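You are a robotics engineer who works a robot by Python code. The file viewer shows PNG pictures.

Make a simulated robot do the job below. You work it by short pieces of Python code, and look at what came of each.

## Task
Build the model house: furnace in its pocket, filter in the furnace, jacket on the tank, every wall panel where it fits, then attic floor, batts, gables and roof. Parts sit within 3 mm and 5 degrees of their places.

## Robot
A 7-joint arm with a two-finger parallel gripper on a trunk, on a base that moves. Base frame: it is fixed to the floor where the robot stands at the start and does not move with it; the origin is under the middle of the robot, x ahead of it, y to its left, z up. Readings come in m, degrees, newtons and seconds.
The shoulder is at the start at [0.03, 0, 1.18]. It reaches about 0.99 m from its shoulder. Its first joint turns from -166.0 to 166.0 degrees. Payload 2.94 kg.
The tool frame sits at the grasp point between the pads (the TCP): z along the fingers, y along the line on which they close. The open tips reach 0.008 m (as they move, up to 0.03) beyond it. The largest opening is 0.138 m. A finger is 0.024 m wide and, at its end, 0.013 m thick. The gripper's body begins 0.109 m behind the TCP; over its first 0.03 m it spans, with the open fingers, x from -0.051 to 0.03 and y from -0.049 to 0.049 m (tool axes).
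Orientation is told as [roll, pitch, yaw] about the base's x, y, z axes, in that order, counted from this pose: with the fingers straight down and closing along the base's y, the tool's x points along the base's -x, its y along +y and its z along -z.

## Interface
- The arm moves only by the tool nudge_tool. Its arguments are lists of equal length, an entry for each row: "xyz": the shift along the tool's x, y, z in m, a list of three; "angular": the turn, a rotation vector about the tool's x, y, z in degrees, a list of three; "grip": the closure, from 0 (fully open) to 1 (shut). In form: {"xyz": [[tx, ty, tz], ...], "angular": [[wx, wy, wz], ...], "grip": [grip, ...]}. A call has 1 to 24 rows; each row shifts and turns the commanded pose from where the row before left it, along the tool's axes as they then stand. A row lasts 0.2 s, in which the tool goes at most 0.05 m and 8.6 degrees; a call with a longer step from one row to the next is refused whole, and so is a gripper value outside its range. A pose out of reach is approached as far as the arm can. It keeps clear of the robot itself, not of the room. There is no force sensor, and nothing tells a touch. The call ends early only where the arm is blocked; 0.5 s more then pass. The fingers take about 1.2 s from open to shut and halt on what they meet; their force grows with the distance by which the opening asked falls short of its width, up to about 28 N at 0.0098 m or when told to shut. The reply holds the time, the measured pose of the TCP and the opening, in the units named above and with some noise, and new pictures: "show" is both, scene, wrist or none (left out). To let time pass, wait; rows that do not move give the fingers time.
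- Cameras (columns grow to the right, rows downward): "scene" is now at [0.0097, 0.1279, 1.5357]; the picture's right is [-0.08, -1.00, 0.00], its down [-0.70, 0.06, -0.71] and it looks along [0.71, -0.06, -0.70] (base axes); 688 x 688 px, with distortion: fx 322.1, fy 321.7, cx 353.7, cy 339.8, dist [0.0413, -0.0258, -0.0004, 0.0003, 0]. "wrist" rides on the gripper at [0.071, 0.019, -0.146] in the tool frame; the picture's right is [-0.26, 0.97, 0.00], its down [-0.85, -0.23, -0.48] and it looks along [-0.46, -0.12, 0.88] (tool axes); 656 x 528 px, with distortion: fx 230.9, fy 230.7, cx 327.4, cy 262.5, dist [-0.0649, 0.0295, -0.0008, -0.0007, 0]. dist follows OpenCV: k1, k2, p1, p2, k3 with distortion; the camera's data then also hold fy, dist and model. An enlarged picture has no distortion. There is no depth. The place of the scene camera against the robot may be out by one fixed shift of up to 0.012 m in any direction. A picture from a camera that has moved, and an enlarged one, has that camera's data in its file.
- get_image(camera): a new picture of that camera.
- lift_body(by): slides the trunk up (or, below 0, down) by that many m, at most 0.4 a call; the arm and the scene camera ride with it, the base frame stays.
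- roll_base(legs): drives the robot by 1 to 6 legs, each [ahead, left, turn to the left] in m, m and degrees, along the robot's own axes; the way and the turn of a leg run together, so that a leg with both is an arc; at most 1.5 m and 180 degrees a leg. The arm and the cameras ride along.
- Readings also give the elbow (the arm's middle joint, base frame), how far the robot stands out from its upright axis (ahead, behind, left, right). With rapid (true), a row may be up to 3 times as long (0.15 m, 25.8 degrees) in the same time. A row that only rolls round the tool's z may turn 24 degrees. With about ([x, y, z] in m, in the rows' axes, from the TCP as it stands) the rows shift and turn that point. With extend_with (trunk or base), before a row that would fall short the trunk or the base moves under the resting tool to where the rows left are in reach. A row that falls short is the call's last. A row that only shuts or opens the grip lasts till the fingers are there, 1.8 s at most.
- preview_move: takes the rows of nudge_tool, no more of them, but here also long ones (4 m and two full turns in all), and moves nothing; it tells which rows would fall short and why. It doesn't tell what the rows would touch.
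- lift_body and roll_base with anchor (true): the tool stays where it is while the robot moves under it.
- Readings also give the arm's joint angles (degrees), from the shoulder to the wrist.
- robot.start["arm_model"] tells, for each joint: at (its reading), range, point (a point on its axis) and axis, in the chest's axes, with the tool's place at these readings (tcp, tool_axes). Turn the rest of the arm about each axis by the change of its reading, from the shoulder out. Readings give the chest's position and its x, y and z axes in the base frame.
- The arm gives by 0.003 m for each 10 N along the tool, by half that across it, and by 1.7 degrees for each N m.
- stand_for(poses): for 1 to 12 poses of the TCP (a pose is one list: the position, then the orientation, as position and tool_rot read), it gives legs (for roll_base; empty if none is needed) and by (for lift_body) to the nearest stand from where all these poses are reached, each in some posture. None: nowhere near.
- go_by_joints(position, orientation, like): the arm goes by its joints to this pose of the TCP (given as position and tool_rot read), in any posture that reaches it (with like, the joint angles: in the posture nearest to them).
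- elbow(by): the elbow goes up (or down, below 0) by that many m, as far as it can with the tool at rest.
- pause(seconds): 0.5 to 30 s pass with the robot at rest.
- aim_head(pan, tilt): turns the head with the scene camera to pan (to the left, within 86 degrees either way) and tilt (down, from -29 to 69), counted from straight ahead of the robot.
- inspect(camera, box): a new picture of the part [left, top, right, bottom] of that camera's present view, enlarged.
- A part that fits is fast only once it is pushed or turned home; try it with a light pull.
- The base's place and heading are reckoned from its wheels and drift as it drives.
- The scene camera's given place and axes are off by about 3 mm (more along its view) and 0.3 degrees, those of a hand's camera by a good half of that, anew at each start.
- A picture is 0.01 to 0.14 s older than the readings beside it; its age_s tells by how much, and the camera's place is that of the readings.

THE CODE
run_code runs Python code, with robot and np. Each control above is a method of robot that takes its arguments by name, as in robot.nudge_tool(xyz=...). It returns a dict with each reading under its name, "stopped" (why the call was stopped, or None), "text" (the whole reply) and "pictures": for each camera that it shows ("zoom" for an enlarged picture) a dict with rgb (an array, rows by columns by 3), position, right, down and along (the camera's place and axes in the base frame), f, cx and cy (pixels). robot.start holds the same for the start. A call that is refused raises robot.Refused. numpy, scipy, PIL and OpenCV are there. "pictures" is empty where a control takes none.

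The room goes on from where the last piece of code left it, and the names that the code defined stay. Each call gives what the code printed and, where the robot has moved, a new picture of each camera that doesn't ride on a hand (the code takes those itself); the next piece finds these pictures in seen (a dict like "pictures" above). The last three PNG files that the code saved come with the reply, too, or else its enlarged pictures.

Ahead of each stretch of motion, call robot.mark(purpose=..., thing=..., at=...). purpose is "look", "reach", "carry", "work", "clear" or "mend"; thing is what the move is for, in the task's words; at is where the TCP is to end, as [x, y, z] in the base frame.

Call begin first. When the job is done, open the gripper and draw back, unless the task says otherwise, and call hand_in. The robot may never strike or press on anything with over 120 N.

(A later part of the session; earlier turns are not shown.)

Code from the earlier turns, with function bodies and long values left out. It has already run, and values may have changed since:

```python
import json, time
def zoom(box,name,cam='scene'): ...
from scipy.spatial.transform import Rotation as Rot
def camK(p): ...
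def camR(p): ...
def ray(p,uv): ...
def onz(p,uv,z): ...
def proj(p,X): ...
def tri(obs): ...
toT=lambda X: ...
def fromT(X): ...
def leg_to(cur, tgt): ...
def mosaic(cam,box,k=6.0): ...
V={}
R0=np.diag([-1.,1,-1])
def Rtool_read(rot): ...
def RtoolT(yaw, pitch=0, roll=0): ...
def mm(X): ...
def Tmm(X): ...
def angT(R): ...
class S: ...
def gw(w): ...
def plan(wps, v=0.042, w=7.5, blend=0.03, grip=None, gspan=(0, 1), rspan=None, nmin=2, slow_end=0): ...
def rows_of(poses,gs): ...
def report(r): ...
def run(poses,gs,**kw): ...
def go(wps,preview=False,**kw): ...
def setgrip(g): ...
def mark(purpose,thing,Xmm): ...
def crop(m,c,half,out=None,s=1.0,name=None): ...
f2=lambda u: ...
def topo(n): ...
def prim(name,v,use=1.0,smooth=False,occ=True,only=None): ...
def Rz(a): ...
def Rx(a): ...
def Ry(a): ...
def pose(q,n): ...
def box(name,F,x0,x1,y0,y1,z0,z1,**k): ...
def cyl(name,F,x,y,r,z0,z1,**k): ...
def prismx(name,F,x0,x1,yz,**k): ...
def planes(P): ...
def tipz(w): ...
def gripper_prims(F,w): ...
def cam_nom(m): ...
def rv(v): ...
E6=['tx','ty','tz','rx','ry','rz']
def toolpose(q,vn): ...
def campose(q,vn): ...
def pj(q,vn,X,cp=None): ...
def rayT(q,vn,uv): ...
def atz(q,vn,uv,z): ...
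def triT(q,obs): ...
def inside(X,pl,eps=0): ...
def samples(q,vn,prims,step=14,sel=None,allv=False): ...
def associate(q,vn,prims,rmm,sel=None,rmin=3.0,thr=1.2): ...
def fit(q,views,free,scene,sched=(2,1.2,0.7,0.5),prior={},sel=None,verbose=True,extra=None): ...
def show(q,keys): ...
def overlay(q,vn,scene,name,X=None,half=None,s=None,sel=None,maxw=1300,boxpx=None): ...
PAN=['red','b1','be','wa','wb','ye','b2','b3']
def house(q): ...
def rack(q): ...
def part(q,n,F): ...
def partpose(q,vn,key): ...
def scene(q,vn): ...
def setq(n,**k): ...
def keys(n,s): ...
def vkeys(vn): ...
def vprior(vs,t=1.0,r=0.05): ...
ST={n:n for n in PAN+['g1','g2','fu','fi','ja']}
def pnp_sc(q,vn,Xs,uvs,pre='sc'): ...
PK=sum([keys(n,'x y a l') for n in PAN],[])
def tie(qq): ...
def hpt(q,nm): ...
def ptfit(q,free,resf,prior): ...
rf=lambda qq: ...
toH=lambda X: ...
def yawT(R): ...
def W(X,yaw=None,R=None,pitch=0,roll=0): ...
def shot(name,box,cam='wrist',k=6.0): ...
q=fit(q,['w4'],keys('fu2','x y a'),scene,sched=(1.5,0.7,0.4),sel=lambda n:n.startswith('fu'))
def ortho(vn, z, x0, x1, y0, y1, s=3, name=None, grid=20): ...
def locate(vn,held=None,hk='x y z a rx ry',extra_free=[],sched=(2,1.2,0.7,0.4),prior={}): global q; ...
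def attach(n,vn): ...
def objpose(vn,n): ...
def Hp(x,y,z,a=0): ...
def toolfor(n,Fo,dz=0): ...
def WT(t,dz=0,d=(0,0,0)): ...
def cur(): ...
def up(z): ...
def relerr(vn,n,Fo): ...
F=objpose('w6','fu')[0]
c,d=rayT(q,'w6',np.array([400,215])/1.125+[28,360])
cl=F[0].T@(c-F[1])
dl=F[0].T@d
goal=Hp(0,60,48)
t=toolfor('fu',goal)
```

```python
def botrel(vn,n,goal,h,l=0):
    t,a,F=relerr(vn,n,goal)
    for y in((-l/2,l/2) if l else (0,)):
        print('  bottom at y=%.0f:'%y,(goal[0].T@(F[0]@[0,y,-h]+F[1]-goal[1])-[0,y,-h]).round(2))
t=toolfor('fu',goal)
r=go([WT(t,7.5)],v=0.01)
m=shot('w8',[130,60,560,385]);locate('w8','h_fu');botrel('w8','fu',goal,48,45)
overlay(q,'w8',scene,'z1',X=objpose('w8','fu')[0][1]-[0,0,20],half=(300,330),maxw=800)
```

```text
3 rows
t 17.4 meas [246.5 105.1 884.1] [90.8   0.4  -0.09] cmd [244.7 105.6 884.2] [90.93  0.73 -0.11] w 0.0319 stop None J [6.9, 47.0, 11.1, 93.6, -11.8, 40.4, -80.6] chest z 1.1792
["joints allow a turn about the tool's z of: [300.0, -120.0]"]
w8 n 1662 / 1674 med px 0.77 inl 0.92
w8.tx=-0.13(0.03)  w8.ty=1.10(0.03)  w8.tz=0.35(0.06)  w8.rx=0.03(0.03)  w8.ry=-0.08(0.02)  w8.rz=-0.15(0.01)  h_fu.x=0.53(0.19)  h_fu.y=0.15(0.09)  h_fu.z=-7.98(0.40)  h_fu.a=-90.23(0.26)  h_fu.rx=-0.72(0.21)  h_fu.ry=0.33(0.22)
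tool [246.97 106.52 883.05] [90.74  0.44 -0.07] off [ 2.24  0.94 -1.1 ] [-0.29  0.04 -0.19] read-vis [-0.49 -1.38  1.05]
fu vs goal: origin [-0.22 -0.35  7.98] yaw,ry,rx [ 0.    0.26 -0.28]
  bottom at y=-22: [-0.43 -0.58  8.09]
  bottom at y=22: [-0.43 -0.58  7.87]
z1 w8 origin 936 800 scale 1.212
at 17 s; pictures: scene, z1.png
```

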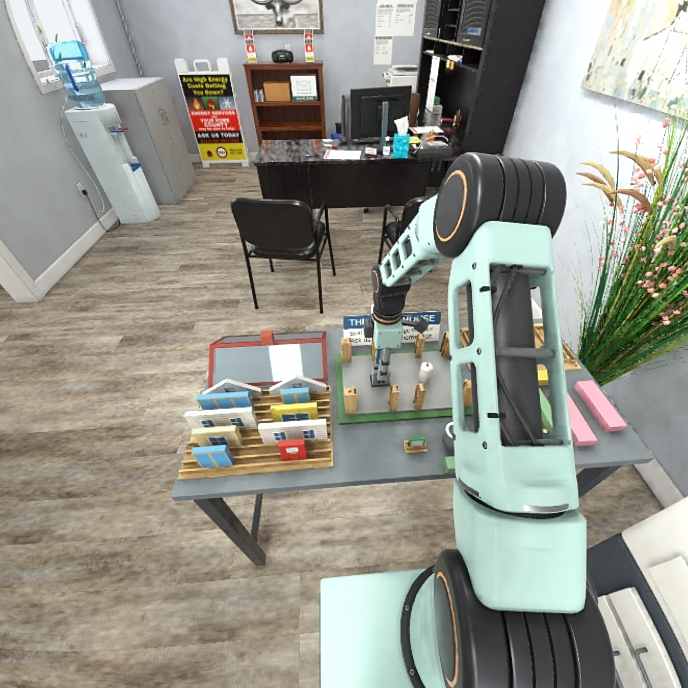

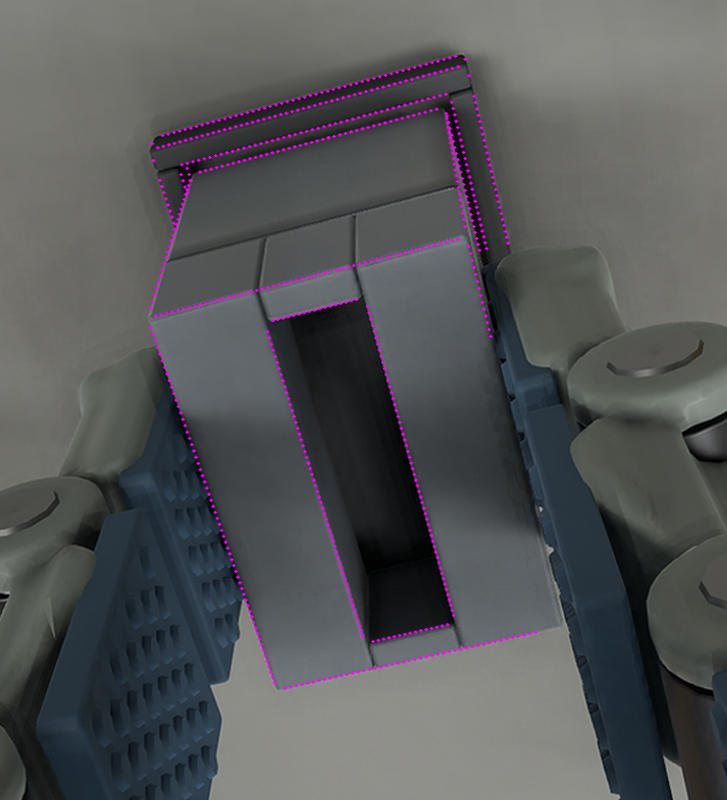

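```python
t=toolfor('fu',goal)
c=cur();r=go([(mm(np.array([c[0]+0.35,c[1]+0.45,t[0][2]-1.0])-S.off),None)],v=0.008)
m=shot('w9',[130,60,560,385]);locate('w9','h_fu');botrel('w9','fu',goal,48,45)
overlay(q,'w9',scene,'z1',X=objpose('w9','fu')[0][1]-[0,0,20],half=(300,330),maxw=600)
```

```text
3 rows
t 18.4 meas [245.9 107.  877.8] [90.8  0.3 -0.1] cmd [245.1 106.  875.2] [90.93  0.73 -0.11] w 0.0319 stop None J [6.6, 47.8, 10.9, 93.4, -12.0, 39.9, -80.3] chest z 1.1793
["joints allow a turn about the tool's z of: [300.0, -120.0]"]
w9 n 1638 / 1679 med px 0.76 inl 0.91
w9.tx=1.02(0.03)  w9.ty=1.92(0.02)  w9.tz=0.77(0.06)  w9.rx=0.09(0.03)  w9.ry=0.01(0.03)  w9.rz=-0.01(0.01)  h_fu.x=0.36(0.19)  h_fu.y=0.23(0.10)  h_fu.z=-7.58(0.42)  h_fu.a=-90.27(0.27)  h_fu.rx=-1.16(0.21)  h_fu.ry=0.26(0.25)
tool [246.9  107.26 876.63] [90.74  0.35 -0.1 ] off [1.81 1.23 1.46] [-0.39  0.01 -0.18] read-vis [-0.96 -0.28  1.17]
fu vs goal: origin [-0.36  0.2   1.95] yaw,ry,rx [-0.03  0.15 -0.81]
  bottom at y=-22: [-0.5  -0.48  2.27]
  bottom at y=22: [-0.47 -0.48  1.64]
z1 w9 origin 936 800 scale 0.909
at 18 s; pictures: scene, z1.png
```

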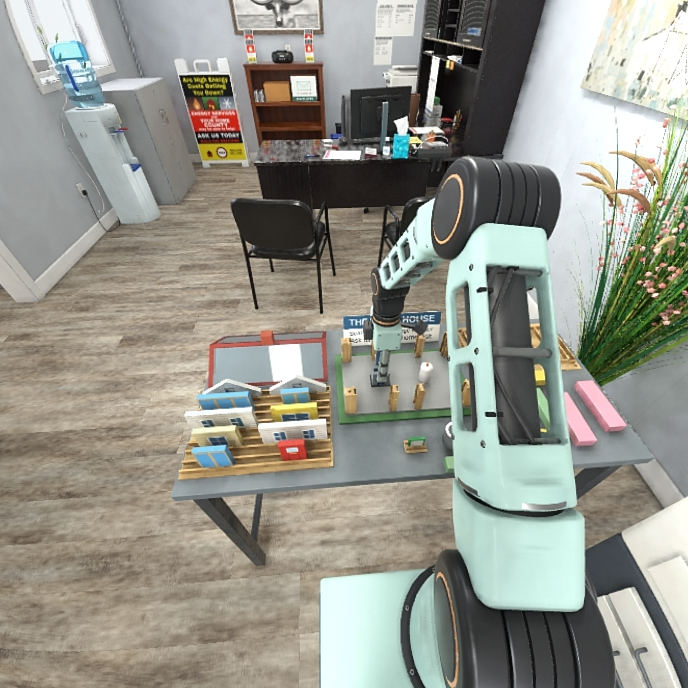

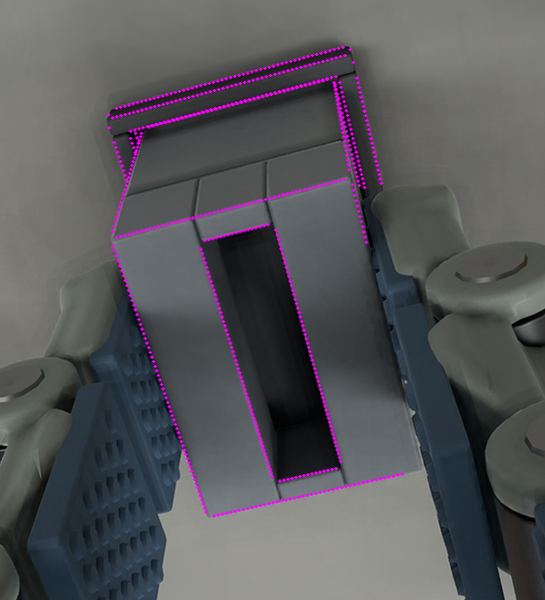

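```python
q['zt']=801.;setq('fu',h=50,sd=15);setq('ja',h=48)
def detach(n,vn,key,level=True,z=None):
    F,a=objpose(vn,n);setq(key,x=F[1][0],y=F[1][1],z=F[1][2] if z is None else z,a=a[0]);ST[n]=key
detach('fu','w9','fu3',z=q['H.z']+50)
S.off=np.array([2.0,1.0,-1.3]);S.Roff=rv([-0.1,0,0])
mark('clear','furnace',[247,107,950])
r=setgrip(gw(46))
fi=np.array([q['fi.x'],q['fi.y'],q['fi.z']+16]);ya=90+q['fi.a']
mark('reach','filter',fi)
r=go([up(955),W([fi[0],fi[1],955],ya),W(fi,ya)],grip=gw(28),gspan=(0.3,0.7),blend=0.035,slow_end=1)
m=shot('w10',[130,100,520,385]);locate('w10',extra_free=keys('fi','x y z a'))
overlay(q,'w10',scene,'z1',boxpx=(0,0,2350,1750),maxw=1000)
```

```text
t 19.0 meas [247.2 107.  875.5] [90.8   1.    0.01] cmd [245.1 106.  875.2] [90.93  0.73 -0.11] w 0.0463 stop None J [7.1, 48.1, 11.3, 93.4, -11.8, 39.6, -80.8] chest z 1.1791
["joints allow a turn about the tool's z of: [300.0, -120.0]"]
12 rows
t 21.9 meas [ 57.1  45.7 858.7] [91.1 -0.1  0.2] cmd [ 55.9  44.7 857.9] [91.2  0.1 -0. ] w 0.0279 stop None J [13.2, 33.9, 6.1, 131.7, -13.6, 15.1, -85.8] chest z 1.1801
["joints allow a turn about the tool's z of: [330.0, -140.0]"]
w10 n 847 / 856 med px 0.72 inl 0.92
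w10.tx=0.91(0.08)  w10.ty=1.12(0.07)  w10.tz=-1.05(0.13)  w10.rx=0.08(0.04)  w10.ry=-0.07(0.04)  w10.rz=-0.11(0.03)  fi.x=57.70(0.18)  fi.y=46.05(0.58)  fi.z=840.13(1.32)  fi.a=0.06(0.33)
tool [ 57.17  45.62 857.9 ] [91.17 -0.07  0.16] off [1.3  0.87 0.03] [-0.17  0.16 -0.03] read-vis [-0.03  0.07  0.8 ]
z1 w10 origin 0 0 scale 0.426
at 22 s; pictures: scene, z1.png
```

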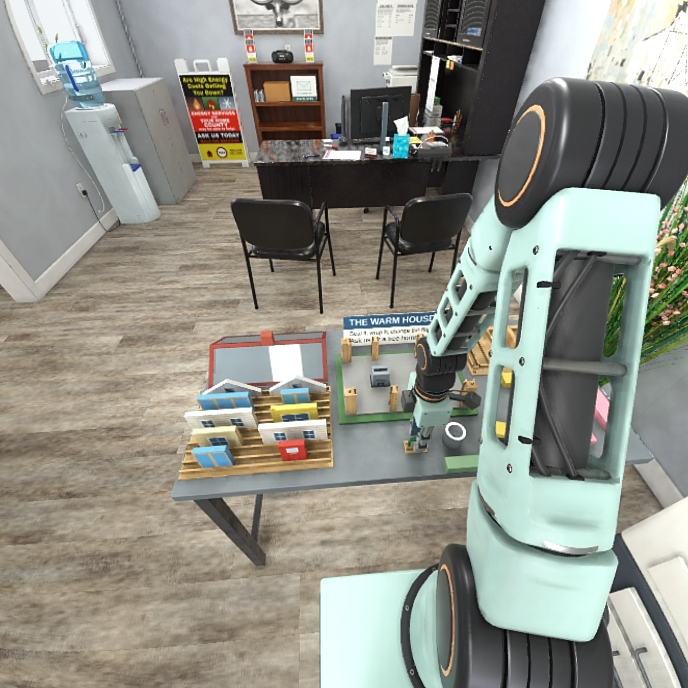

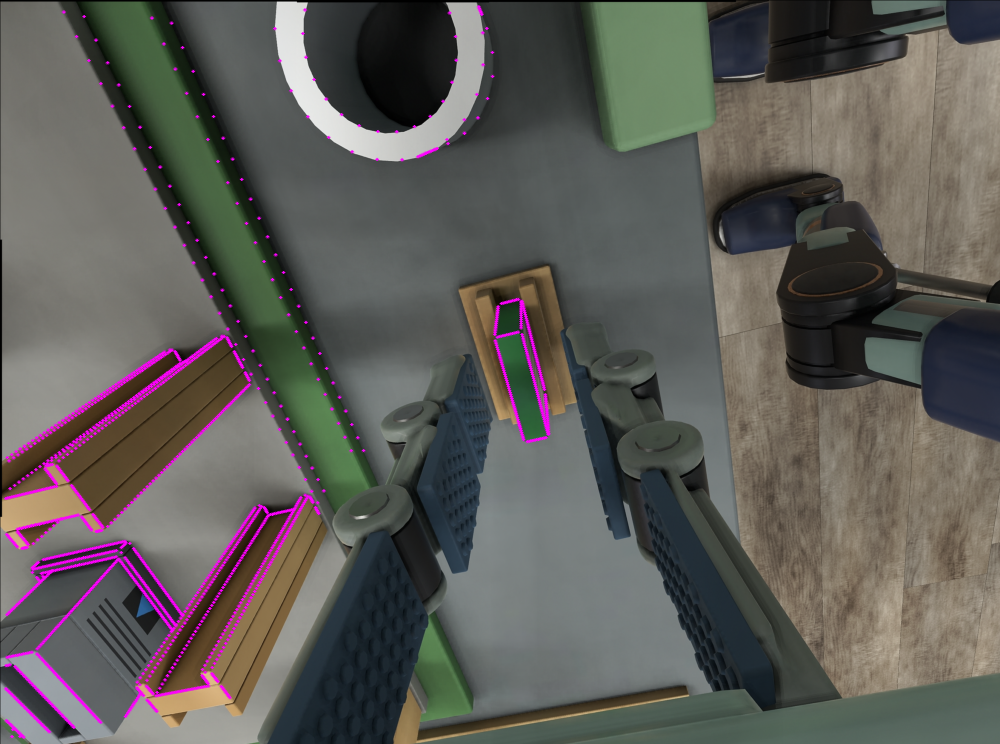

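```python
views=['w1','w2','w3','w5','w7','w8','w10','s2'];wv=[v for v in views if v[0]=='w']
setq('h_fu',x=0.45,y=0.2,z=-7.9,rx=-0.2,ry=0.2)
pri={**vprior(wv,0.8,0.07),**{'he.'+e:(1.5 if e[0]=='t' else 0.17) for e in E6},**{'sc.'+e:(8 if e[0]=='t' else 0.3) for e in E6},'H.ay':(150,0.05),'wrist.f':0.005,'scene.f':0.005}
fr=keys('H','x y z a ax ay c fl ft web hp sm')+sum([vkeys(v) for v in wv],[])+vkeys('he')+vkeys('sc')+keys('fu','x y z a ha hb sa sb')+keys('fu2','x y z a')+keys('fu3','x y z a')+keys('h_fu','x y z a rx ry')+keys('fi','x y z a rx ry t l h')+keys('ja','x y z h r ri')+keys('R','x y z a')+PK+[n+'.z' for n in PAN]+keys('P','t h')+['wrist.f','scene.f']+keys('K','a b t h')
def tie(qq): return [(qq[n+'.z']-qq['red.z'])*30 for n in PAN[1:]]+[(qq['red.z']-qq['P.h']-qq['R.z'])*30,(qq['fu.z']-qq['fu2.z'])*30]
t0=time.time();q=fit(q,views,fr,scene,sched=(0.8,0.5,0.4),prior=pri,extra=tie);show(q,fr);print(q['wrist.f'],q['scene.f'],time.time()-t0)
for vn in wv[1:]:
    R,p=toolpose(q,vn);print(vn,'read-vis',(Tmm(V[vn]['read']['position'])-p).round(2),'rot',(angT(Rtool_read(V[vn]['read']['tool_rot']))-yawT(R)).round(2))
R,p=toolpose(q,'w10');S.off=p-V['w10']['cmd'][0];S.Roff=R@V['w10']['cmd'][1].T
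attach('fi','w10')
r=setgrip(1.0)
m=shot('w11',[130,100,520,385]);locate('w11','h_fi');print(objpose('w11','fi')[0][1],objpose('w11','fi')[1])
overlay(q,'w11',scene,'z1',X=objpose('w11','fi')[0][1],half=(250,300),maxw=900)
```

```text
w1 n 3041 / 3080 med px 0.26 inl 0.93
w2 n 1942 / 1969 med px 0.34 inl 0.97
w3 n 1309 / 1312 med px 0.5 inl 0.98
w5 n 938 / 949 med px 0.44 inl 0.95
w7 n 1670 / 1690 med px 0.53 inl 0.95
w8 n 1656 / 1677 med px 0.56 inl 0.95
w10 n 858 / 863 med px 0.45 inl 0.95
s2 n 2569 / 2614 med px 0.3 inl 0.95
H.x=248.08(0.29)  H.y=47.15(0.21)  H.z=818.57(0.28)  H.a=0.54(0.05)  H.ax=87.52(0.03)  H.ay=150.00(0.04)  H.c=21.77(0.03)  H.fl=4.98(0.02)  H.ft=2.78(0.02)  H.web=7.86(0.04)  H.hp=80.18(0.07)  H.sm=12.33(0.08)  w1.tx=-0.47(0.38)  w1.ty=0.47(0.38)  w1.tz=0.11(0.35)  w1.rx=0.02(0.04)  w1.ry=0.04(0.04)  w1.rz=0.05(0.03)  w2.tx=-0.46(0.39)  w2.ty=-0.79(0.34)  w2.tz=0.82(0.33)  w2.rx=-0.02(0.04)  w2.ry=0.05(0.04)  w2.rz=0.03(0.03)  w3.tx=0.26(0.38)  w3.ty=0.73(0.33)  w3.tz=0.13(0.31)  w3.rx=0.01(0.03)  w3.ry=-0.00(0.04)  w3.rz=-0.04(0.03)  w5.tx=-0.47(0.41)  w5.ty=0.55(0.34)  w5.tz=0.13(0.32)  w5.rx=0.00(0.04)  w5.ry=-0.01(0.04)  w5.rz=0.04(0.03)  w7.tx=0.06(0.34)  w7.ty=0.59(0.35)  w7.tz=-1.25(0.31)  w7.rx=0.07(0.04)  w7.ry=0.03(0.04)  w7.rz=0.02(0.03)  w8.tx=0.06(0.34)  w8.ty=0.23(0.35)  w8.tz=0.71(0.31)  w8.rx=-0.00(0.04)  w8.ry=-0.02(0.04)  w8.rz=-0.07(0.03)  w10.tx=1.01(0.36)  w10.ty=0.17(0.44)  w10.tz=-0.90(0.32)  w10.rx=0.00(0.04)  w10.ry=-0.04(0.05)  w10.rz=-0.05(0.04)  he.tx=0.20(0.38)  he.ty=-0.13(0.39)  he.tz=0.89(0.42)  he.rx=0.07(0.03)  he.ry=0.01(0.03)  he.rz=0.05(0.05)  sc.tx=8.21(1.34)  sc.ty=1.85(0.93)  sc.tz=-1.28(1.70)  sc.rx=0.05(0.04)  sc.ry=0.02(0.06)  sc.rz=0.12(0.05)  fu.x=163.41(0.46)  fu.y=-177.43(0.24)  fu.z=850.28(0.37)  fu.a=-76.86(0.29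)  fu.ha=15.84(0.04)  fu.hb=22.31(0.06)  fu.sa=4.94(0.04)  fu.sb=18.97(0.09)  fu2.x=125.98(0.50)  fu2.y=-234.05(0.26)  fu2.z=850.28(0.37)  fu2.a=-77.39(0.16)  fu3.x=248.25(1.08)  fu3.y=108.38(0.67)  fu3.z=867.54(0.76)  fu3.a=0.22(0.32)  h_fu.x=1.35(0.43)  h_fu.y=-0.24(0.36)  h_fu.z=-9.29(0.59)  h_fu.a=-90.18(0.18)  h_fu.rx=-0.22(0.15)  h_fu.ry=0.29(0.16)  fi.x=58.09(0.30)  fi.y=45.35(0.26)  fi.z=840.21(0.34)  fi.a=0.57(0.16)  fi.rx=-0.20(0.29)  fi.ry=-0.04(0.17)  fi.t=7.91(0.08)  fi.l=35.76(0.13)  fi.h=34.21(0.27)  ja.x=67.53(0.35)  ja.y=-46.30(0.24)  ja.z=848.41(0.31)  ja.h=48.13(0.26)  ja.r=23.05(0.04)  ja.ri=17.01(0.05)  R.x=134.42(0.21)  R.y=417.21(0.22)  R.z=806.62(0.27)  R.a=0.55(0.05)  red.x=43.57(0.23)  red.y=329.28(0.30)  red.a=0.45(0.39)  red.l=54.71(0.36)  b1.x=41.88(0.27)  b1.y=501.02(0.33)  b1.a=0.17(0.20)  b1.l=68.08(0.39)  be.x=87.83(0.27)  be.y=501.69(0.31)  be.a=0.71(0.16)  be.l=92.36(0.38)  wa.x=89.20(0.22)  wa.y=329.58(0.27)  wa.a=0.56(0.11)  wa.l=150.90(0.34)  wb.x=133.79(0.28)  wb.y=501.95(0.31)  wb.a=0.61(0.11)  wb.l=150.71(0.41)  ye.x=135.44(0.24)  ye.y=329.99(0.27)  ye.a=0.61(0.18)  ye.l=107.96(0.36)  b2.x=179.43(0.30)  b2.y=502.18(0.31)  b2.a=0.47(0.17)  b2.l=119.69(0.44)  b3.x=181.14(0.28)  b3.y=330.42(0.27)  b3.a=0.42(0.47)  b3.l=67.92(0.38)  red.z=886.37(0.37)  b1.z=886.37(0.38)  be.z=886.38(0.38)  wa.z=886.38(0.37)  wb.z=886.38(0.38)  ye.z=886.38(0.38)  b2.z=886.38(0.38)  b3.z=886.37(0.38)  P.t=13.16(0.07)  P.h=79.75(0.29)  wrist.f=0.00(0.00)  scene.f=0.00(0.00)  K.a=17.16(0.05)  K.b=23.60(0.05)  K.t=2.74(0.05)  K.h=5.62(0.05)
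0.0007866106163491989 0.0005378114974644073 30.1202449798584
w2 read-vis [ 0.78 -0.87  2.26] rot [-0.04  0.03 -0.09]
w3 read-vis [ 0.14 -1.55  0.54] rot [-0.02 -0.03 -0.09]
w5 read-vis [-0.19 -0.72  0.99] rot [ 0.16 -0.16 -0.16]
w7 read-vis [-0.99 -0.74 -0.87] rot [-0.02  0.1  -0.09]
w8 read-vis [-0.68 -0.52  0.69] rot [-0.02 -0.01 -0.09]
w10 read-vis [-0.13  1.02  0.66] rot [-0.12  0.05  0.01]
in hand [  0.71  -0.89 -17.83] -90.65 -0.05 -0.23
t 22.7 meas [ 56.2  45.7 858. ] [91.1 -0.1  0.1] cmd [ 55.9  44.7 857.9] [91.2  0.1 -0. ] w 0.0081 stop None J [13.1, 33.9, 6.1, 131.7, -13.6, 15.1, -85.7] chest z 1.18
["joints allow a turn about the tool's z of: [330.0, -140.0]"]
w11 n 856 / 864 med px 0.44 inl 0.95
w11.tx=0.96(0.07)  w11.ty=0.28(0.06)  w11.tz=-0.83(0.12)  w11.rx=-0.01(0.04)  w11.ry=-0.05(0.04)  w11.rz=-0.06(0.02)  h_fi.x=-0.21(0.49)  h_fi.y=-0.19(0.43)  h_fi.z=-17.92(1.25)  h_fi.a=-90.66(1.37)  h_fi.rx=-0.24(0.72)  h_fi.ry=-0.71(0.48)
tool [ 57.35  45.29 858.1 ] [91.23 -0.17  0.17] off [1.48 0.55 0.23] [-0.27  0.17  0.03] read-vis [-1.15  0.44 -0.1 ]
[ 57.4887  45.0357 840.1786] [ 0.5717 -0.4107 -0.5407]
z1 w11 origin 980 606 scale 1.5
at 23 s; pictures: scene, z1.png
```

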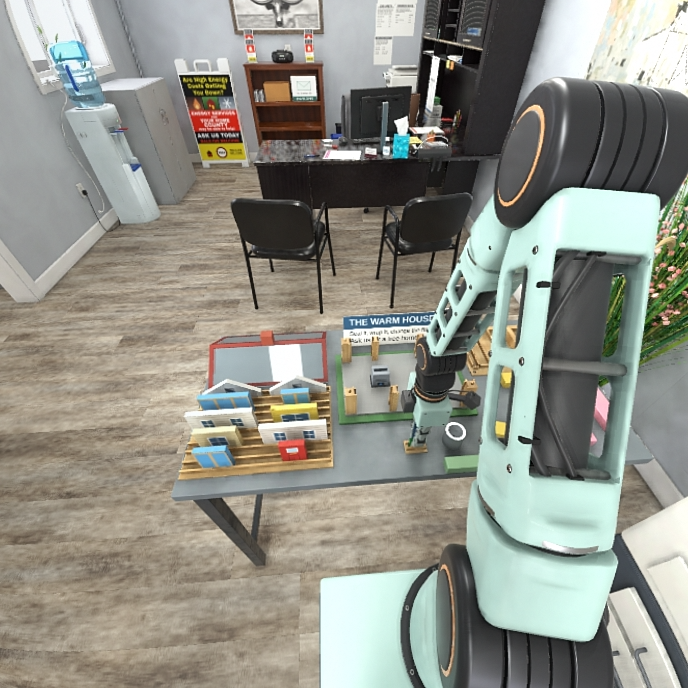

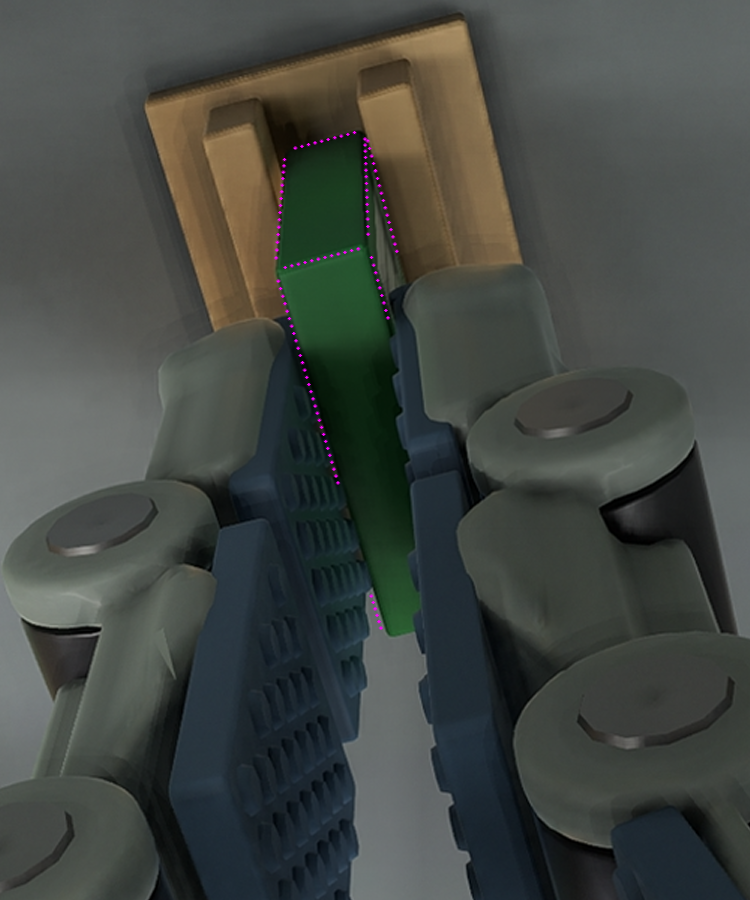

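```python
def snap_hand(n):
    k='h_'+n;a=round(q[k+'.a']/90)*90;q[k+'.a']=float(a);q[k+'.y']=-0.1
    lock='ry' if abs(a)==90 else 'rx';q[k+'.'+lock]=0.
    return {k+'.a':(float(a),0.25),k+'.y':(-0.1,0.4),k+'.'+lock:(0.,0.3)}
HP=snap_hand('fi');HP['h_fi.z']=(-17.9,0.4);setq('fi',h=34,l=35.8,t=7.9)
locate('w11','h_fi',prior=HP,sched=(0.7,0.4))
q['fu3.z']=q['H.z']+50
def slotgoal():
    F=pose(q,'fu3');return (F[0],F[1]+[0,0,19])
goal=slotgoal();t=toolfor('fi',goal);print(t[0],yawT(t[1]))
S.off=np.array([2.0,0.6,-0.8]);S.Roff=rv([-0.1,0,-0.1])
mark('carry','filter',t[0])
r=go([up(975),W([t[0][0],t[0][1],975],R=t[1]),WT(t,21)],blend=0.035,slow_end=1)
m=shot('w12',[130,100,520,385]);locate('w12','h_fi',prior=HP,extra_free=keys('fu3','x y a'));goal=slotgoal();botrel('w12','fi',goal,34,36)
overlay(q,'w12',scene,'z1',X=objpose('w12','fi')[0][1]-[0,0,20],half=(300,330),maxw=900)
```

```text
w11 n 868 / 873 med px 0.43 inl 0.96
w11.tx=0.96(0.07)  w11.ty=0.28(0.06)  w11.tz=-0.83(0.12)  w11.rx=-0.01(0.04)  w11.ry=-0.05(0.04)  w11.rz=-0.06(0.02)  h_fi.x=-0.33(0.27)  h_fi.y=-0.02(0.11)  h_fi.z=-17.91(0.39)  h_fi.a=-89.99(0.22)  h_fi.rx=-0.31(0.66)  h_fi.ry=-0.03(0.26)
tool [ 57.35  45.29 858.1 ] [91.23 -0.17  0.17] off [1.48 0.55 0.23] [-0.27  0.17  0.03] read-vis [-1.15  0.44 -0.1 ]
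[248.2412 108.616  905.4822] [90.209   0.3053  0.0306]
12 rows
t 25.6 meas [246.8 108.6 928.1] [90.2  0.4  0. ] cmd [246.2 108.  927.3] [90.31  0.41  0.03] w 0.0081 stop None J [7.6, 42.8, 12.7, 93.4, -11.7, 45.2, -79.7] chest z 1.1801
["joints allow a turn about the tool's z of: [300.0, -120.0]"]
w12 n 1434 / 1456 med px 0.54 inl 0.95
w12.tx=1.17(0.05)  w12.ty=0.98(0.05)  w12.tz=0.33(0.07)  w12.rx=0.02(0.03)  w12.ry=-0.02(0.03)  w12.rz=0.00(0.01)  h_fi.x=-0.23(0.27)  h_fi.y=-0.06(0.12)  h_fi.z=-17.92(0.39)  h_fi.a=-89.98(0.22)  h_fi.rx=-0.43(0.61)  h_fi.ry=-0.11(0.27)  fu3.x=247.24(0.13)  fu3.y=107.66(0.11)  fu3.a=0.80(0.46)
tool [247.82 107.76 926.93] [90.25  0.19  0.03] off [ 1.58 -0.26 -0.35] [-0.21 -0.01 -0.06] read-vis [-1.02  0.81  1.17]
fi vs goal: origin [ 0.64 -0.08 21.44] yaw,ry,rx [-0.53 -0.09 -0.24]
  bottom at y=-18: [ 0.52 -0.22 21.52]
  bottom at y=18: [ 0.86 -0.22 21.37]
z1 w12 origin 931 517 scale 1.364
at 26 s; pictures: scene, z1.png
```

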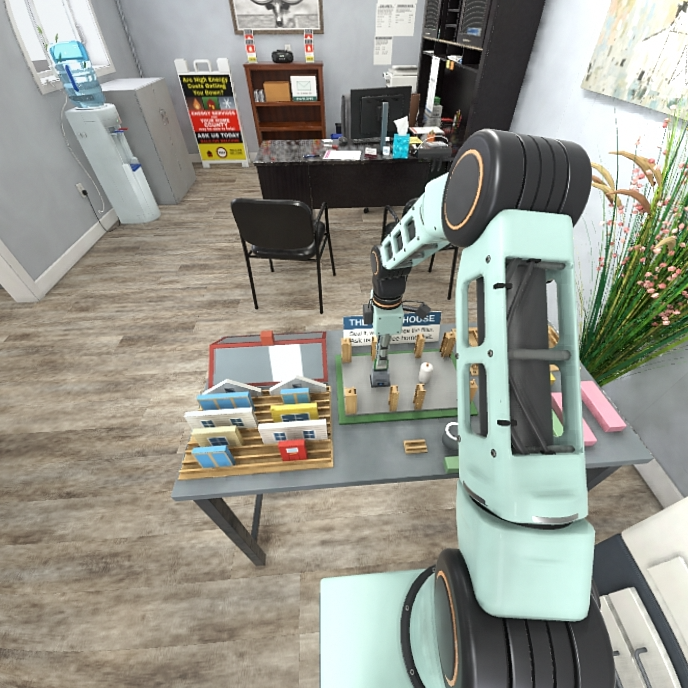

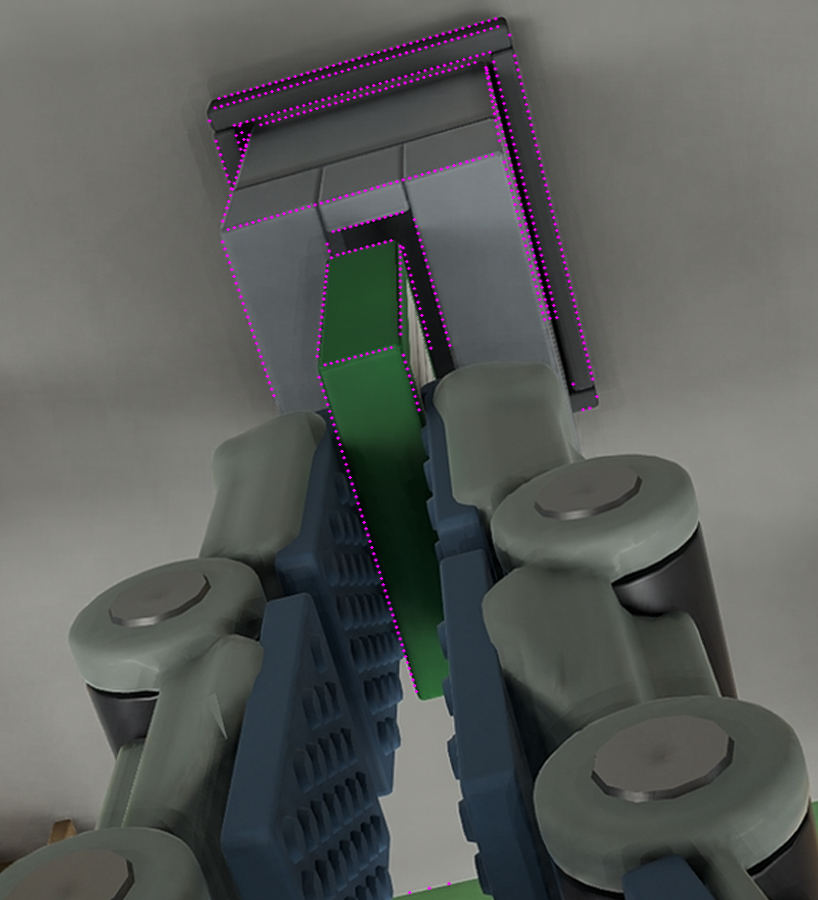

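```python
def insert(n,goal,dzmid,press=0.8,v=0.012,keepR=False):
    t=toolfor(n,goal)
    wps=[WT(t,dzmid),WT(t,-press)]
    p1,g1=plan([wps[0]],v=0.006,nmin=1);p1=p1[-1:]
    sp,sR=S.p,S.R;S.p,S.R=p1[-1];p2,g2=plan([wps[1]],v=v,slow_end=0.5);S.p,S.R=sp,sR
    return run(p1+p2,[S.g]*(len(p1)+len(p2)))
r=insert('fi',goal,18.5,v=0.008)
m=shot('w13',[130,100,520,385]);locate('w13','h_fi',prior=HP,extra_free=keys('fu3','x y a'));goal=slotgoal();botrel('w13','fi',goal,34,36)
overlay(q,'w13',scene,'z1',X=objpose('w13','fi')[0][1]-[0,0,20],half=(300,330),maxw=600)
```

```text
t 27.0 meas [247.4 108.  906.6] [90.7   0.9   0.11] cmd [245.6 108.  905. ] [90.84  0.64  0.12] w 0.0081 stop None J [7.8, 44.9, 12.7, 93.5, -12.1, 42.8, -80.2] chest z 1.1801
["joints allow a turn about the tool's z of: [300.0, -120.0]"]
w13 n 1376 / 1401 med px 0.58 inl 0.94
w13.tx=0.71(0.05)  w13.ty=-0.38(0.04)  w13.tz=-0.43(0.07)  w13.rx=-0.03(0.03)  w13.ry=0.04(0.03)  w13.rz=-0.00(0.01)  h_fi.x=-0.28(0.33)  h_fi.y=-0.01(0.12)  h_fi.z=-17.92(0.40)  h_fi.a=-90.01(0.23)  h_fi.rx=-0.35(1.30)  h_fi.ry=-0.01(0.30)  fu3.x=247.21(0.15)  fu3.y=108.02(0.10)  fu3.a=0.89(0.52)
tool [247.25 108.27 906.17] [90.76  0.67  0.02] off [1.63 0.25 1.12] [ 0.03 -0.1  -0.08] read-vis [ 0.15 -0.24  0.43]
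fi vs goal: origin [0.06 0.18 0.68] yaw,ry,rx [-0.14  0.    0.32]
  bottom at y=-18: [0.01 0.37 0.58]
  bottom at y=18: [0.1  0.37 0.78]
z1 w13 origin 931 516 scale 0.909
at 27 s; pictures: scene, z1.png
```

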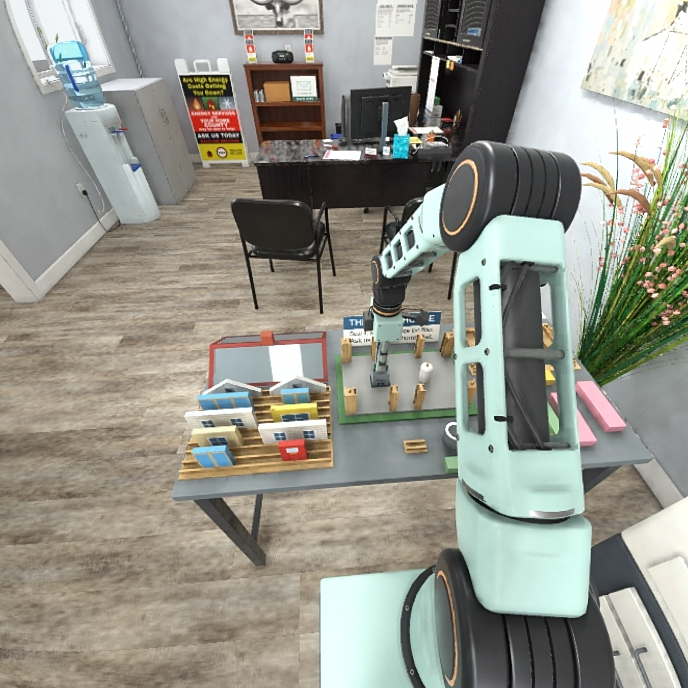

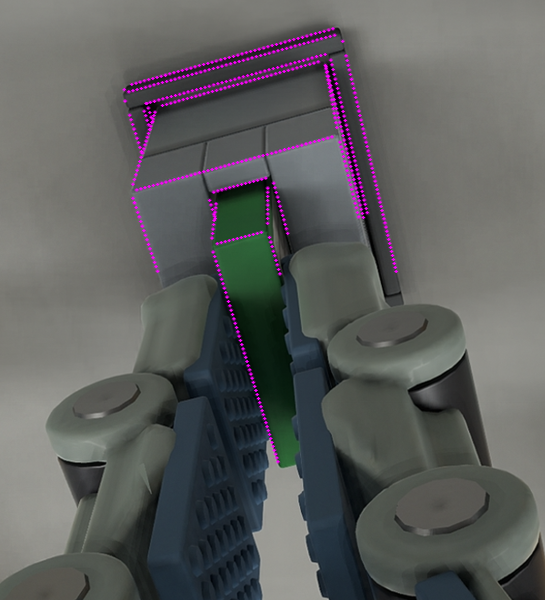

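```python
a=ortho('w1',826,-20,270,-490,100,s=2.4,name='z1')
```

```text
at 27 s; pictures: z1.png
```

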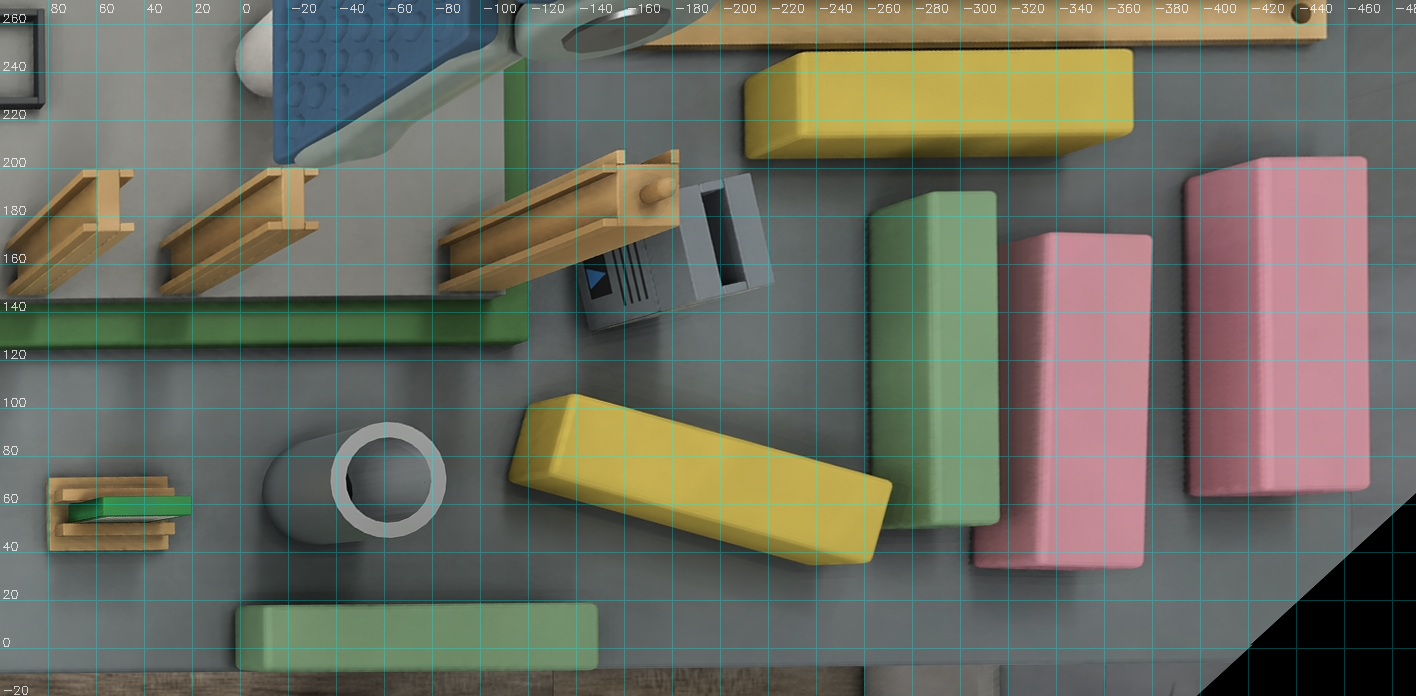

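```python
detach('fi','w13','fi2',z=q['H.z']+69)
S.off=np.array([1.4,0.6,-0.2]);S.Roff=rv([-0.15,0.1,0])
mark('clear','filter',[247,108,955])
r=setgrip(gw(24))
g=np.array([q['ja.x'],q['ja.y'],q['ja.z']+10])
mark('reach','jacket',g)
r=go([up(965),W([g[0],g[1],965],90.5),W(g,90.5)],grip=gw(63),gspan=(0.2,0.65),blend=0.035,slow_end=1)
m=shot('w14',[60,100,450,385]);locate('w14',extra_free=keys('ja','x y')+keys('fi2','x y z a'))
overlay(q,'w14',scene,'z1',boxpx=(0,0,2450,1750),maxw=900)
```

```text
t 27.6 meas [246.1 108.2 905.8] [90.7   0.7   0.01] cmd [245.6 108.  905. ] [90.84  0.64  0.12] w 0.0241 stop None J [7.7, 45.0, 12.6, 93.6, -12.1, 42.7, -80.1] chest z 1.18
["joints allow a turn about the tool's z of: [300.0, -120.0]"]
13 rows
t 30.5 meas [ 67.6 -48.  859.2] [90.3  0.3 -0.1] cmd [ 66.1 -46.9 858.6] [90.5   0.15 -0.1 ] w 0.0631 stop None J [27.8, 36.1, 7.1, 125.8, -12.1, 18.7, -100.4] chest z 1.1798
["joints allow a turn about the tool's z of: [340.0, -120.0]"]
w14 n 718 / 750 med px 0.6 inl 0.98
w14.tx=1.04(0.13)  w14.ty=0.82(0.06)  w14.tz=-0.19(0.16)  w14.rx=0.07(0.04)  w14.ry=-0.03(0.04)  w14.rz=0.05(0.02)  ja.x=67.60(0.14)  ja.y=-46.23(0.13)  fi2.x=247.26(60.00)  fi2.y=108.20(60.00)  fi2.z=887.57(60.00)  fi2.a=0.75(60.00)
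tool [ 67.51 -46.51 857.87] [90.28  0.28 -0.01] off [ 1.38  0.39 -0.74] [ 0.13  0.09 -0.22] read-vis [ 0.11 -1.45  1.33]
z1 w14 origin 0 0 scale 0.367
at 31 s; pictures: scene, z1.png
```

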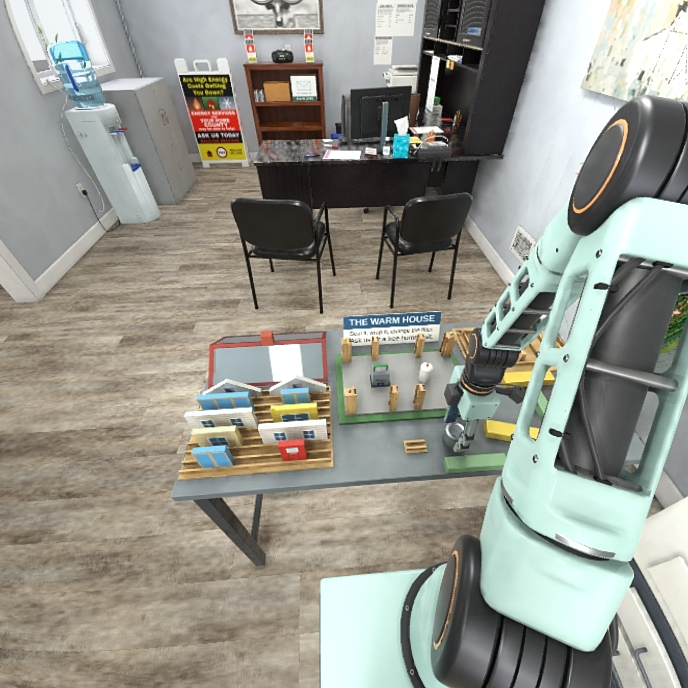

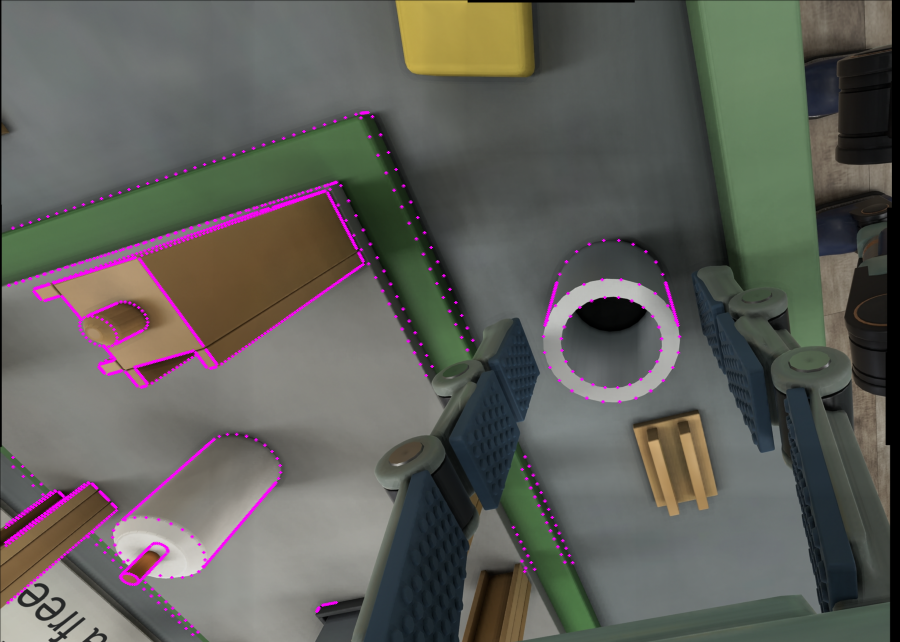

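```python
attach('ja','w14');r=setgrip(gw(33));assert 0.042<r['width']<0.048
q['h_ja.a']=-90.;q['h_ja.y']=-0.1
HP={'h_ja.z':(q['h_ja.z'],0.5),'h_ja.ry':(0,0.4),'h_ja.a':(-90,0.01)}
goal=Hp(0,-65,48);t=toolfor('ja',goal);print(t[0],yawT(t[1]))
S.off=np.array([1.6,0.2,-0.6]);S.Roff=rv([0,0,-0.1])
mark('carry','jacket',t[0])
r=go([up(988),W([t[0][0],t[0][1],988],R=t[1]),WT(t,58)],blend=0.035,slow_end=1)
m=shot('w15',[100,100,560,385]);locate('w15','h_ja',prior=HP);botrel('w15','ja',goal,48)
overlay(q,'w15',scene,'z1',X=objpose('w15','ja')[0][1]-[0,0,20],half=(400,400),maxw=800)
```

```text
in hand [ 0.23 -0.09 -9.46] -90.28 -0.28 0.01
t 31.3 meas [ 67.6 -48.  859.5] [90.3  0.3 -0.1] cmd [ 66.1 -46.9 858.6] [90.5   0.15 -0.1 ] w 0.0462 stop None J [27.7, 36.0, 7.1, 125.9, -12.1, 18.7, -100.4] chest z 1.1798
["joints allow a turn about the tool's z of: [340.0, -120.0]"]
[248.5917 -18.1251 876.0259] [90.539   0.2792 -0.0038]
12 rows
t 34.0 meas [248.4 -17.7 934.3] [90.7  0.3 -0.1] cmd [247.  -18.3 934.6] [90.64  0.28 -0.  ] w 0.0462 stop None J [20.6, 43.4, 12.8, 90.6, -11.5, 47.3, -93.8] chest z 1.1798
["joints allow a turn about the tool's z of: [310.0, -110.0]"]
w15 n 1065 / 1075 med px 0.57 inl 0.92
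w15.tx=0.46(0.08)  w15.ty=0.24(0.05)  w15.tz=-0.16(0.07)  w15.rx=0.07(0.03)  w15.ry=0.02(0.05)  w15.rz=-0.00(0.01)  h_ja.x=0.15(0.17)  h_ja.y=-0.09(0.10)  h_ja.z=-9.65(0.35)  h_ja.a=-90.00(0.01)  h_ja.rx=-0.04(0.32)  h_ja.ry=0.07(0.25)
tool [248.8  -17.4  933.72] [90.84  0.21  0.01] off [ 1.81  0.93 -0.91] [-0.06  0.01  0.2 ] read-vis [-0.41 -0.27  0.58]
ja vs goal: origin [ 0.2   0.64 57.51] yaw,ry,rx [0.3  0.07 0.17]
  bottom at y=0: [ 0.13  0.78 57.51]
z1 w15 origin 1017 473 scale 1.0
at 34 s; pictures: scene, z1.png
```

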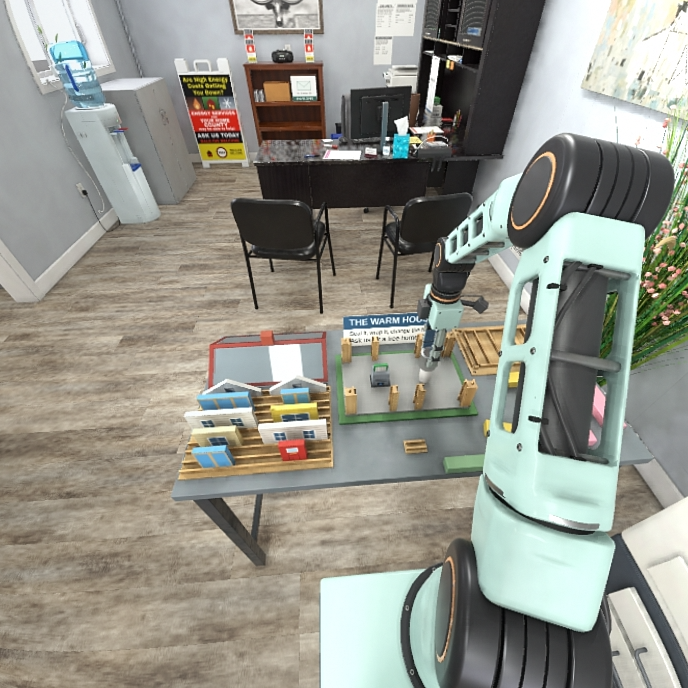

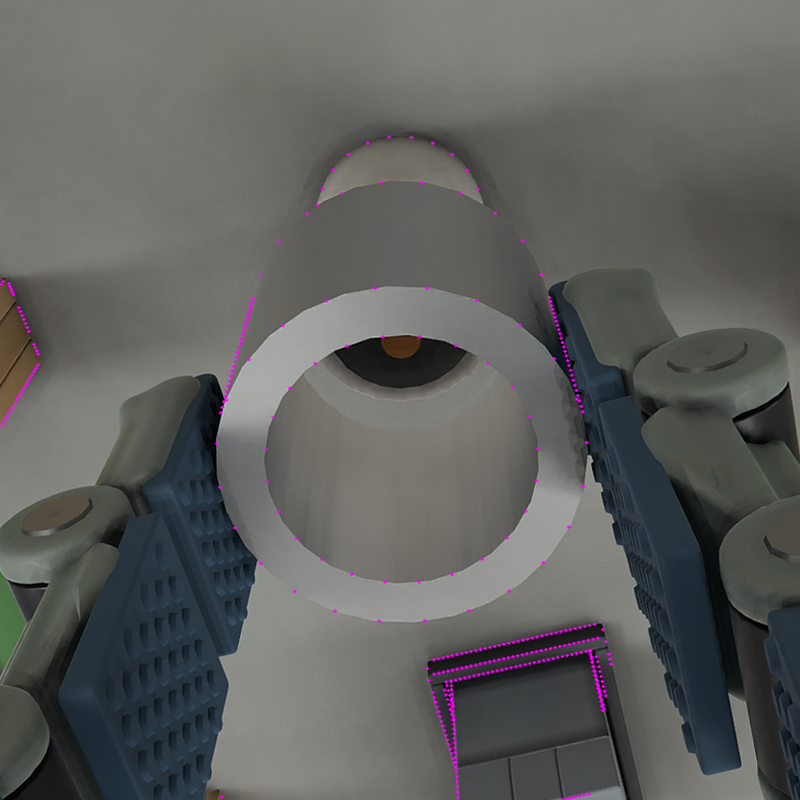

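```python
goal=Hp(0,-65,48,0.3)
r=insert('ja',goal,54.5,v=0.014,press=0.5)
m=shot('w16',[100,100,560,385]);locate('w16','h_ja',prior=HP);botrel('w16','ja',goal,48)
overlay(q,'w16',scene,'z1',X=objpose('w16','ja')[0][1]-[0,0,20],half=(400,400),maxw=600)
```

```text
t 35.7 meas [247.2 -19.2 876.6] [90.7  0.3 -0.1] cmd [246.8 -18.9 876.6] [90.64  0.11 -0.08] w 0.0462 stop None J [19.9, 49.4, 11.6, 90.5, -12.9, 41.4, -93.0] chest z 1.1798
["joints allow a turn about the tool's z of: [320.0, -110.0]"]
w16 n 1290 / 1296 med px 0.79 inl 0.94
w16.tx=1.46(0.04)  w16.ty=-0.02(0.02)  w16.tz=-0.89(0.05)  w16.rx=-0.03(0.03)  w16.ry=0.01(0.04)  w16.rz=0.00(0.01)  h_ja.x=0.17(0.17)  h_ja.y=-0.12(0.11)  h_ja.z=-9.66(0.36)  h_ja.a=-90.00(0.01)  h_ja.rx=0.09(0.40)  h_ja.ry=-0.01(0.23)
tool [248.64 -18.35 876.32] [90.84  0.19 -0.08] off [ 1.85  0.58 -0.3 ] [ 0.09 -0.    0.2 ] read-vis [-1.42 -0.81  0.28]
ja vs goal: origin [ 0.07 -0.3   0.09] yaw,ry,rx [ 0.   -0.09  0.29]
  bottom at y=0: [ 0.15 -0.06  0.09]
z1 w16 origin 1017 473 scale 0.75
at 36 s; pictures: scene, z1.png
```

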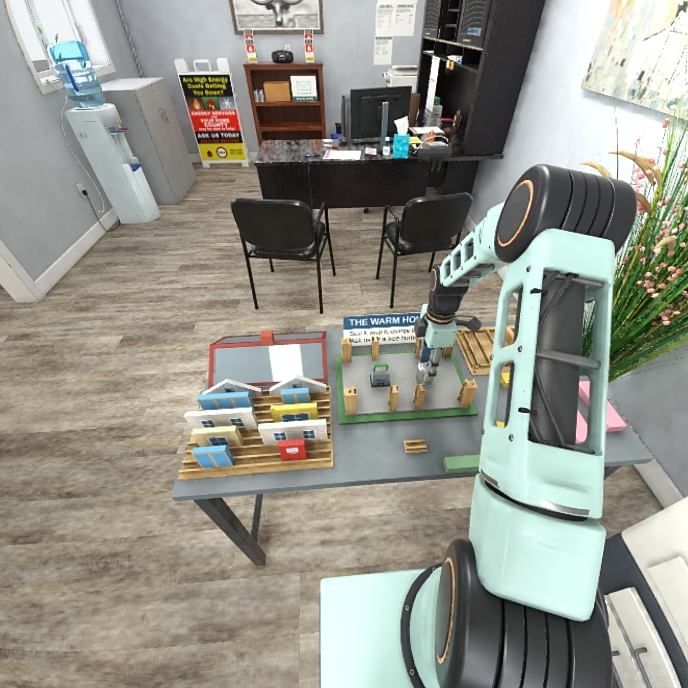

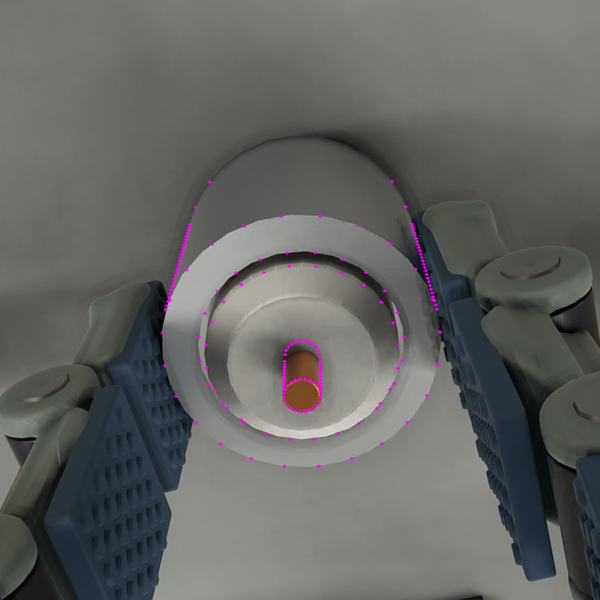

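```python
detach('ja','w16','ja2',z=q['H.z']+48)
setq('P',h=79.8,t=13.1)
BAY=dict(b3=(87.5,-104,0),b2=(87.5,0,0),b1=(87.5,104,0),wb=(0,-150,-90),wa=(0,150,-90),be=(-87.5,91.5,0),red=(-87.5,7.5,0),ye=(-87.5,-84,0))
cnt=[16]
def nv(): cnt[0]+=1;return 'w%d'%cnt[0]
OFF0=np.array([1.5,0.5,-0.6])
def reach_panel(n,wrel,prev,thing):
    c=cur();mark('clear',prev,[c[0],c[1],960]);setgrip(gw(wrel))
    S.off=OFF0.copy();S.Roff=np.eye(3)
    g=np.array([q[n+'.x'],q[n+'.y'],q[n+'.z']+6]);ya=90+q['R.a'];mark('reach',thing,g)
    go([up(972),W([g[0],g[1],962],ya),W(g,ya)],grip=gw(28),gspan=(0.25,0.7),blend=0.03,slow_end=1)
    vn=nv();shot(vn,[110,60,540,385]);locate(vn,extra_free=keys(n,'x y a'),prior={n+'.x':(q[n+'.x'],1),n+'.y':(q[n+'.y'],1),n+'.a':(q[n+'.a'],1)})
    R,p=toolpose(q,vn);F=pose(q,ST[n]);print('panel in tool',((R@R0).T@(F[1]-p)).round(2))
    return vn
vn=reach_panel('b3',62,'jacket','wall panel')
overlay(q,vn,scene,'z1',boxpx=(0,0,2600,2000),maxw=1000)
```

```text
t 36.5 meas [247.3 -19.4 876.6] [90.7  0.3 -0.1] cmd [246.8 -18.9 876.6] [90.64  0.11 -0.08] w 0.0616 stop None J [20.0, 49.4, 11.6, 90.5, -12.9, 41.3, -93.0] chest z 1.1798
["joints allow a turn about the tool's z of: [320.0, -110.0]"]
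15 rows
t 39.9 meas [179.4 330.6 893.1] [90.7 -0.2 -0. ] cmd [179.6 329.9 893. ] [90.55  0.    0.  ] w 0.0277 stop None J [-17.8, 45.5, 12.6, 95.1, -14.0, 41.1, -52.9] chest z 1.1797
["joints allow a turn about the tool's z of: [280.0, -150.0]"]
w17 n 1612 / 1710 med px 0.71 inl 0.93
w17.tx=1.37(0.04)  w17.ty=1.23(0.05)  w17.tz=-0.87(0.06)  w17.rx=0.01(0.04)  w17.ry=0.06(0.03)  w17.rz=0.01(0.01)  b3.x=181.06(0.06)  b3.y=330.31(0.12)  b3.a=0.57(0.13)
tool [181.63 331.26 892.96] [90.63 -0.43  0.14] off [ 2.    1.34 -0.01] [-0.43  0.14  0.08] read-vis [-2.18 -0.71  0.14]
panel in tool [-0.89  0.57 -6.59]
z1 w17 origin 0 0 scale 0.385
at 40 s; pictures: scene, z1.png
```

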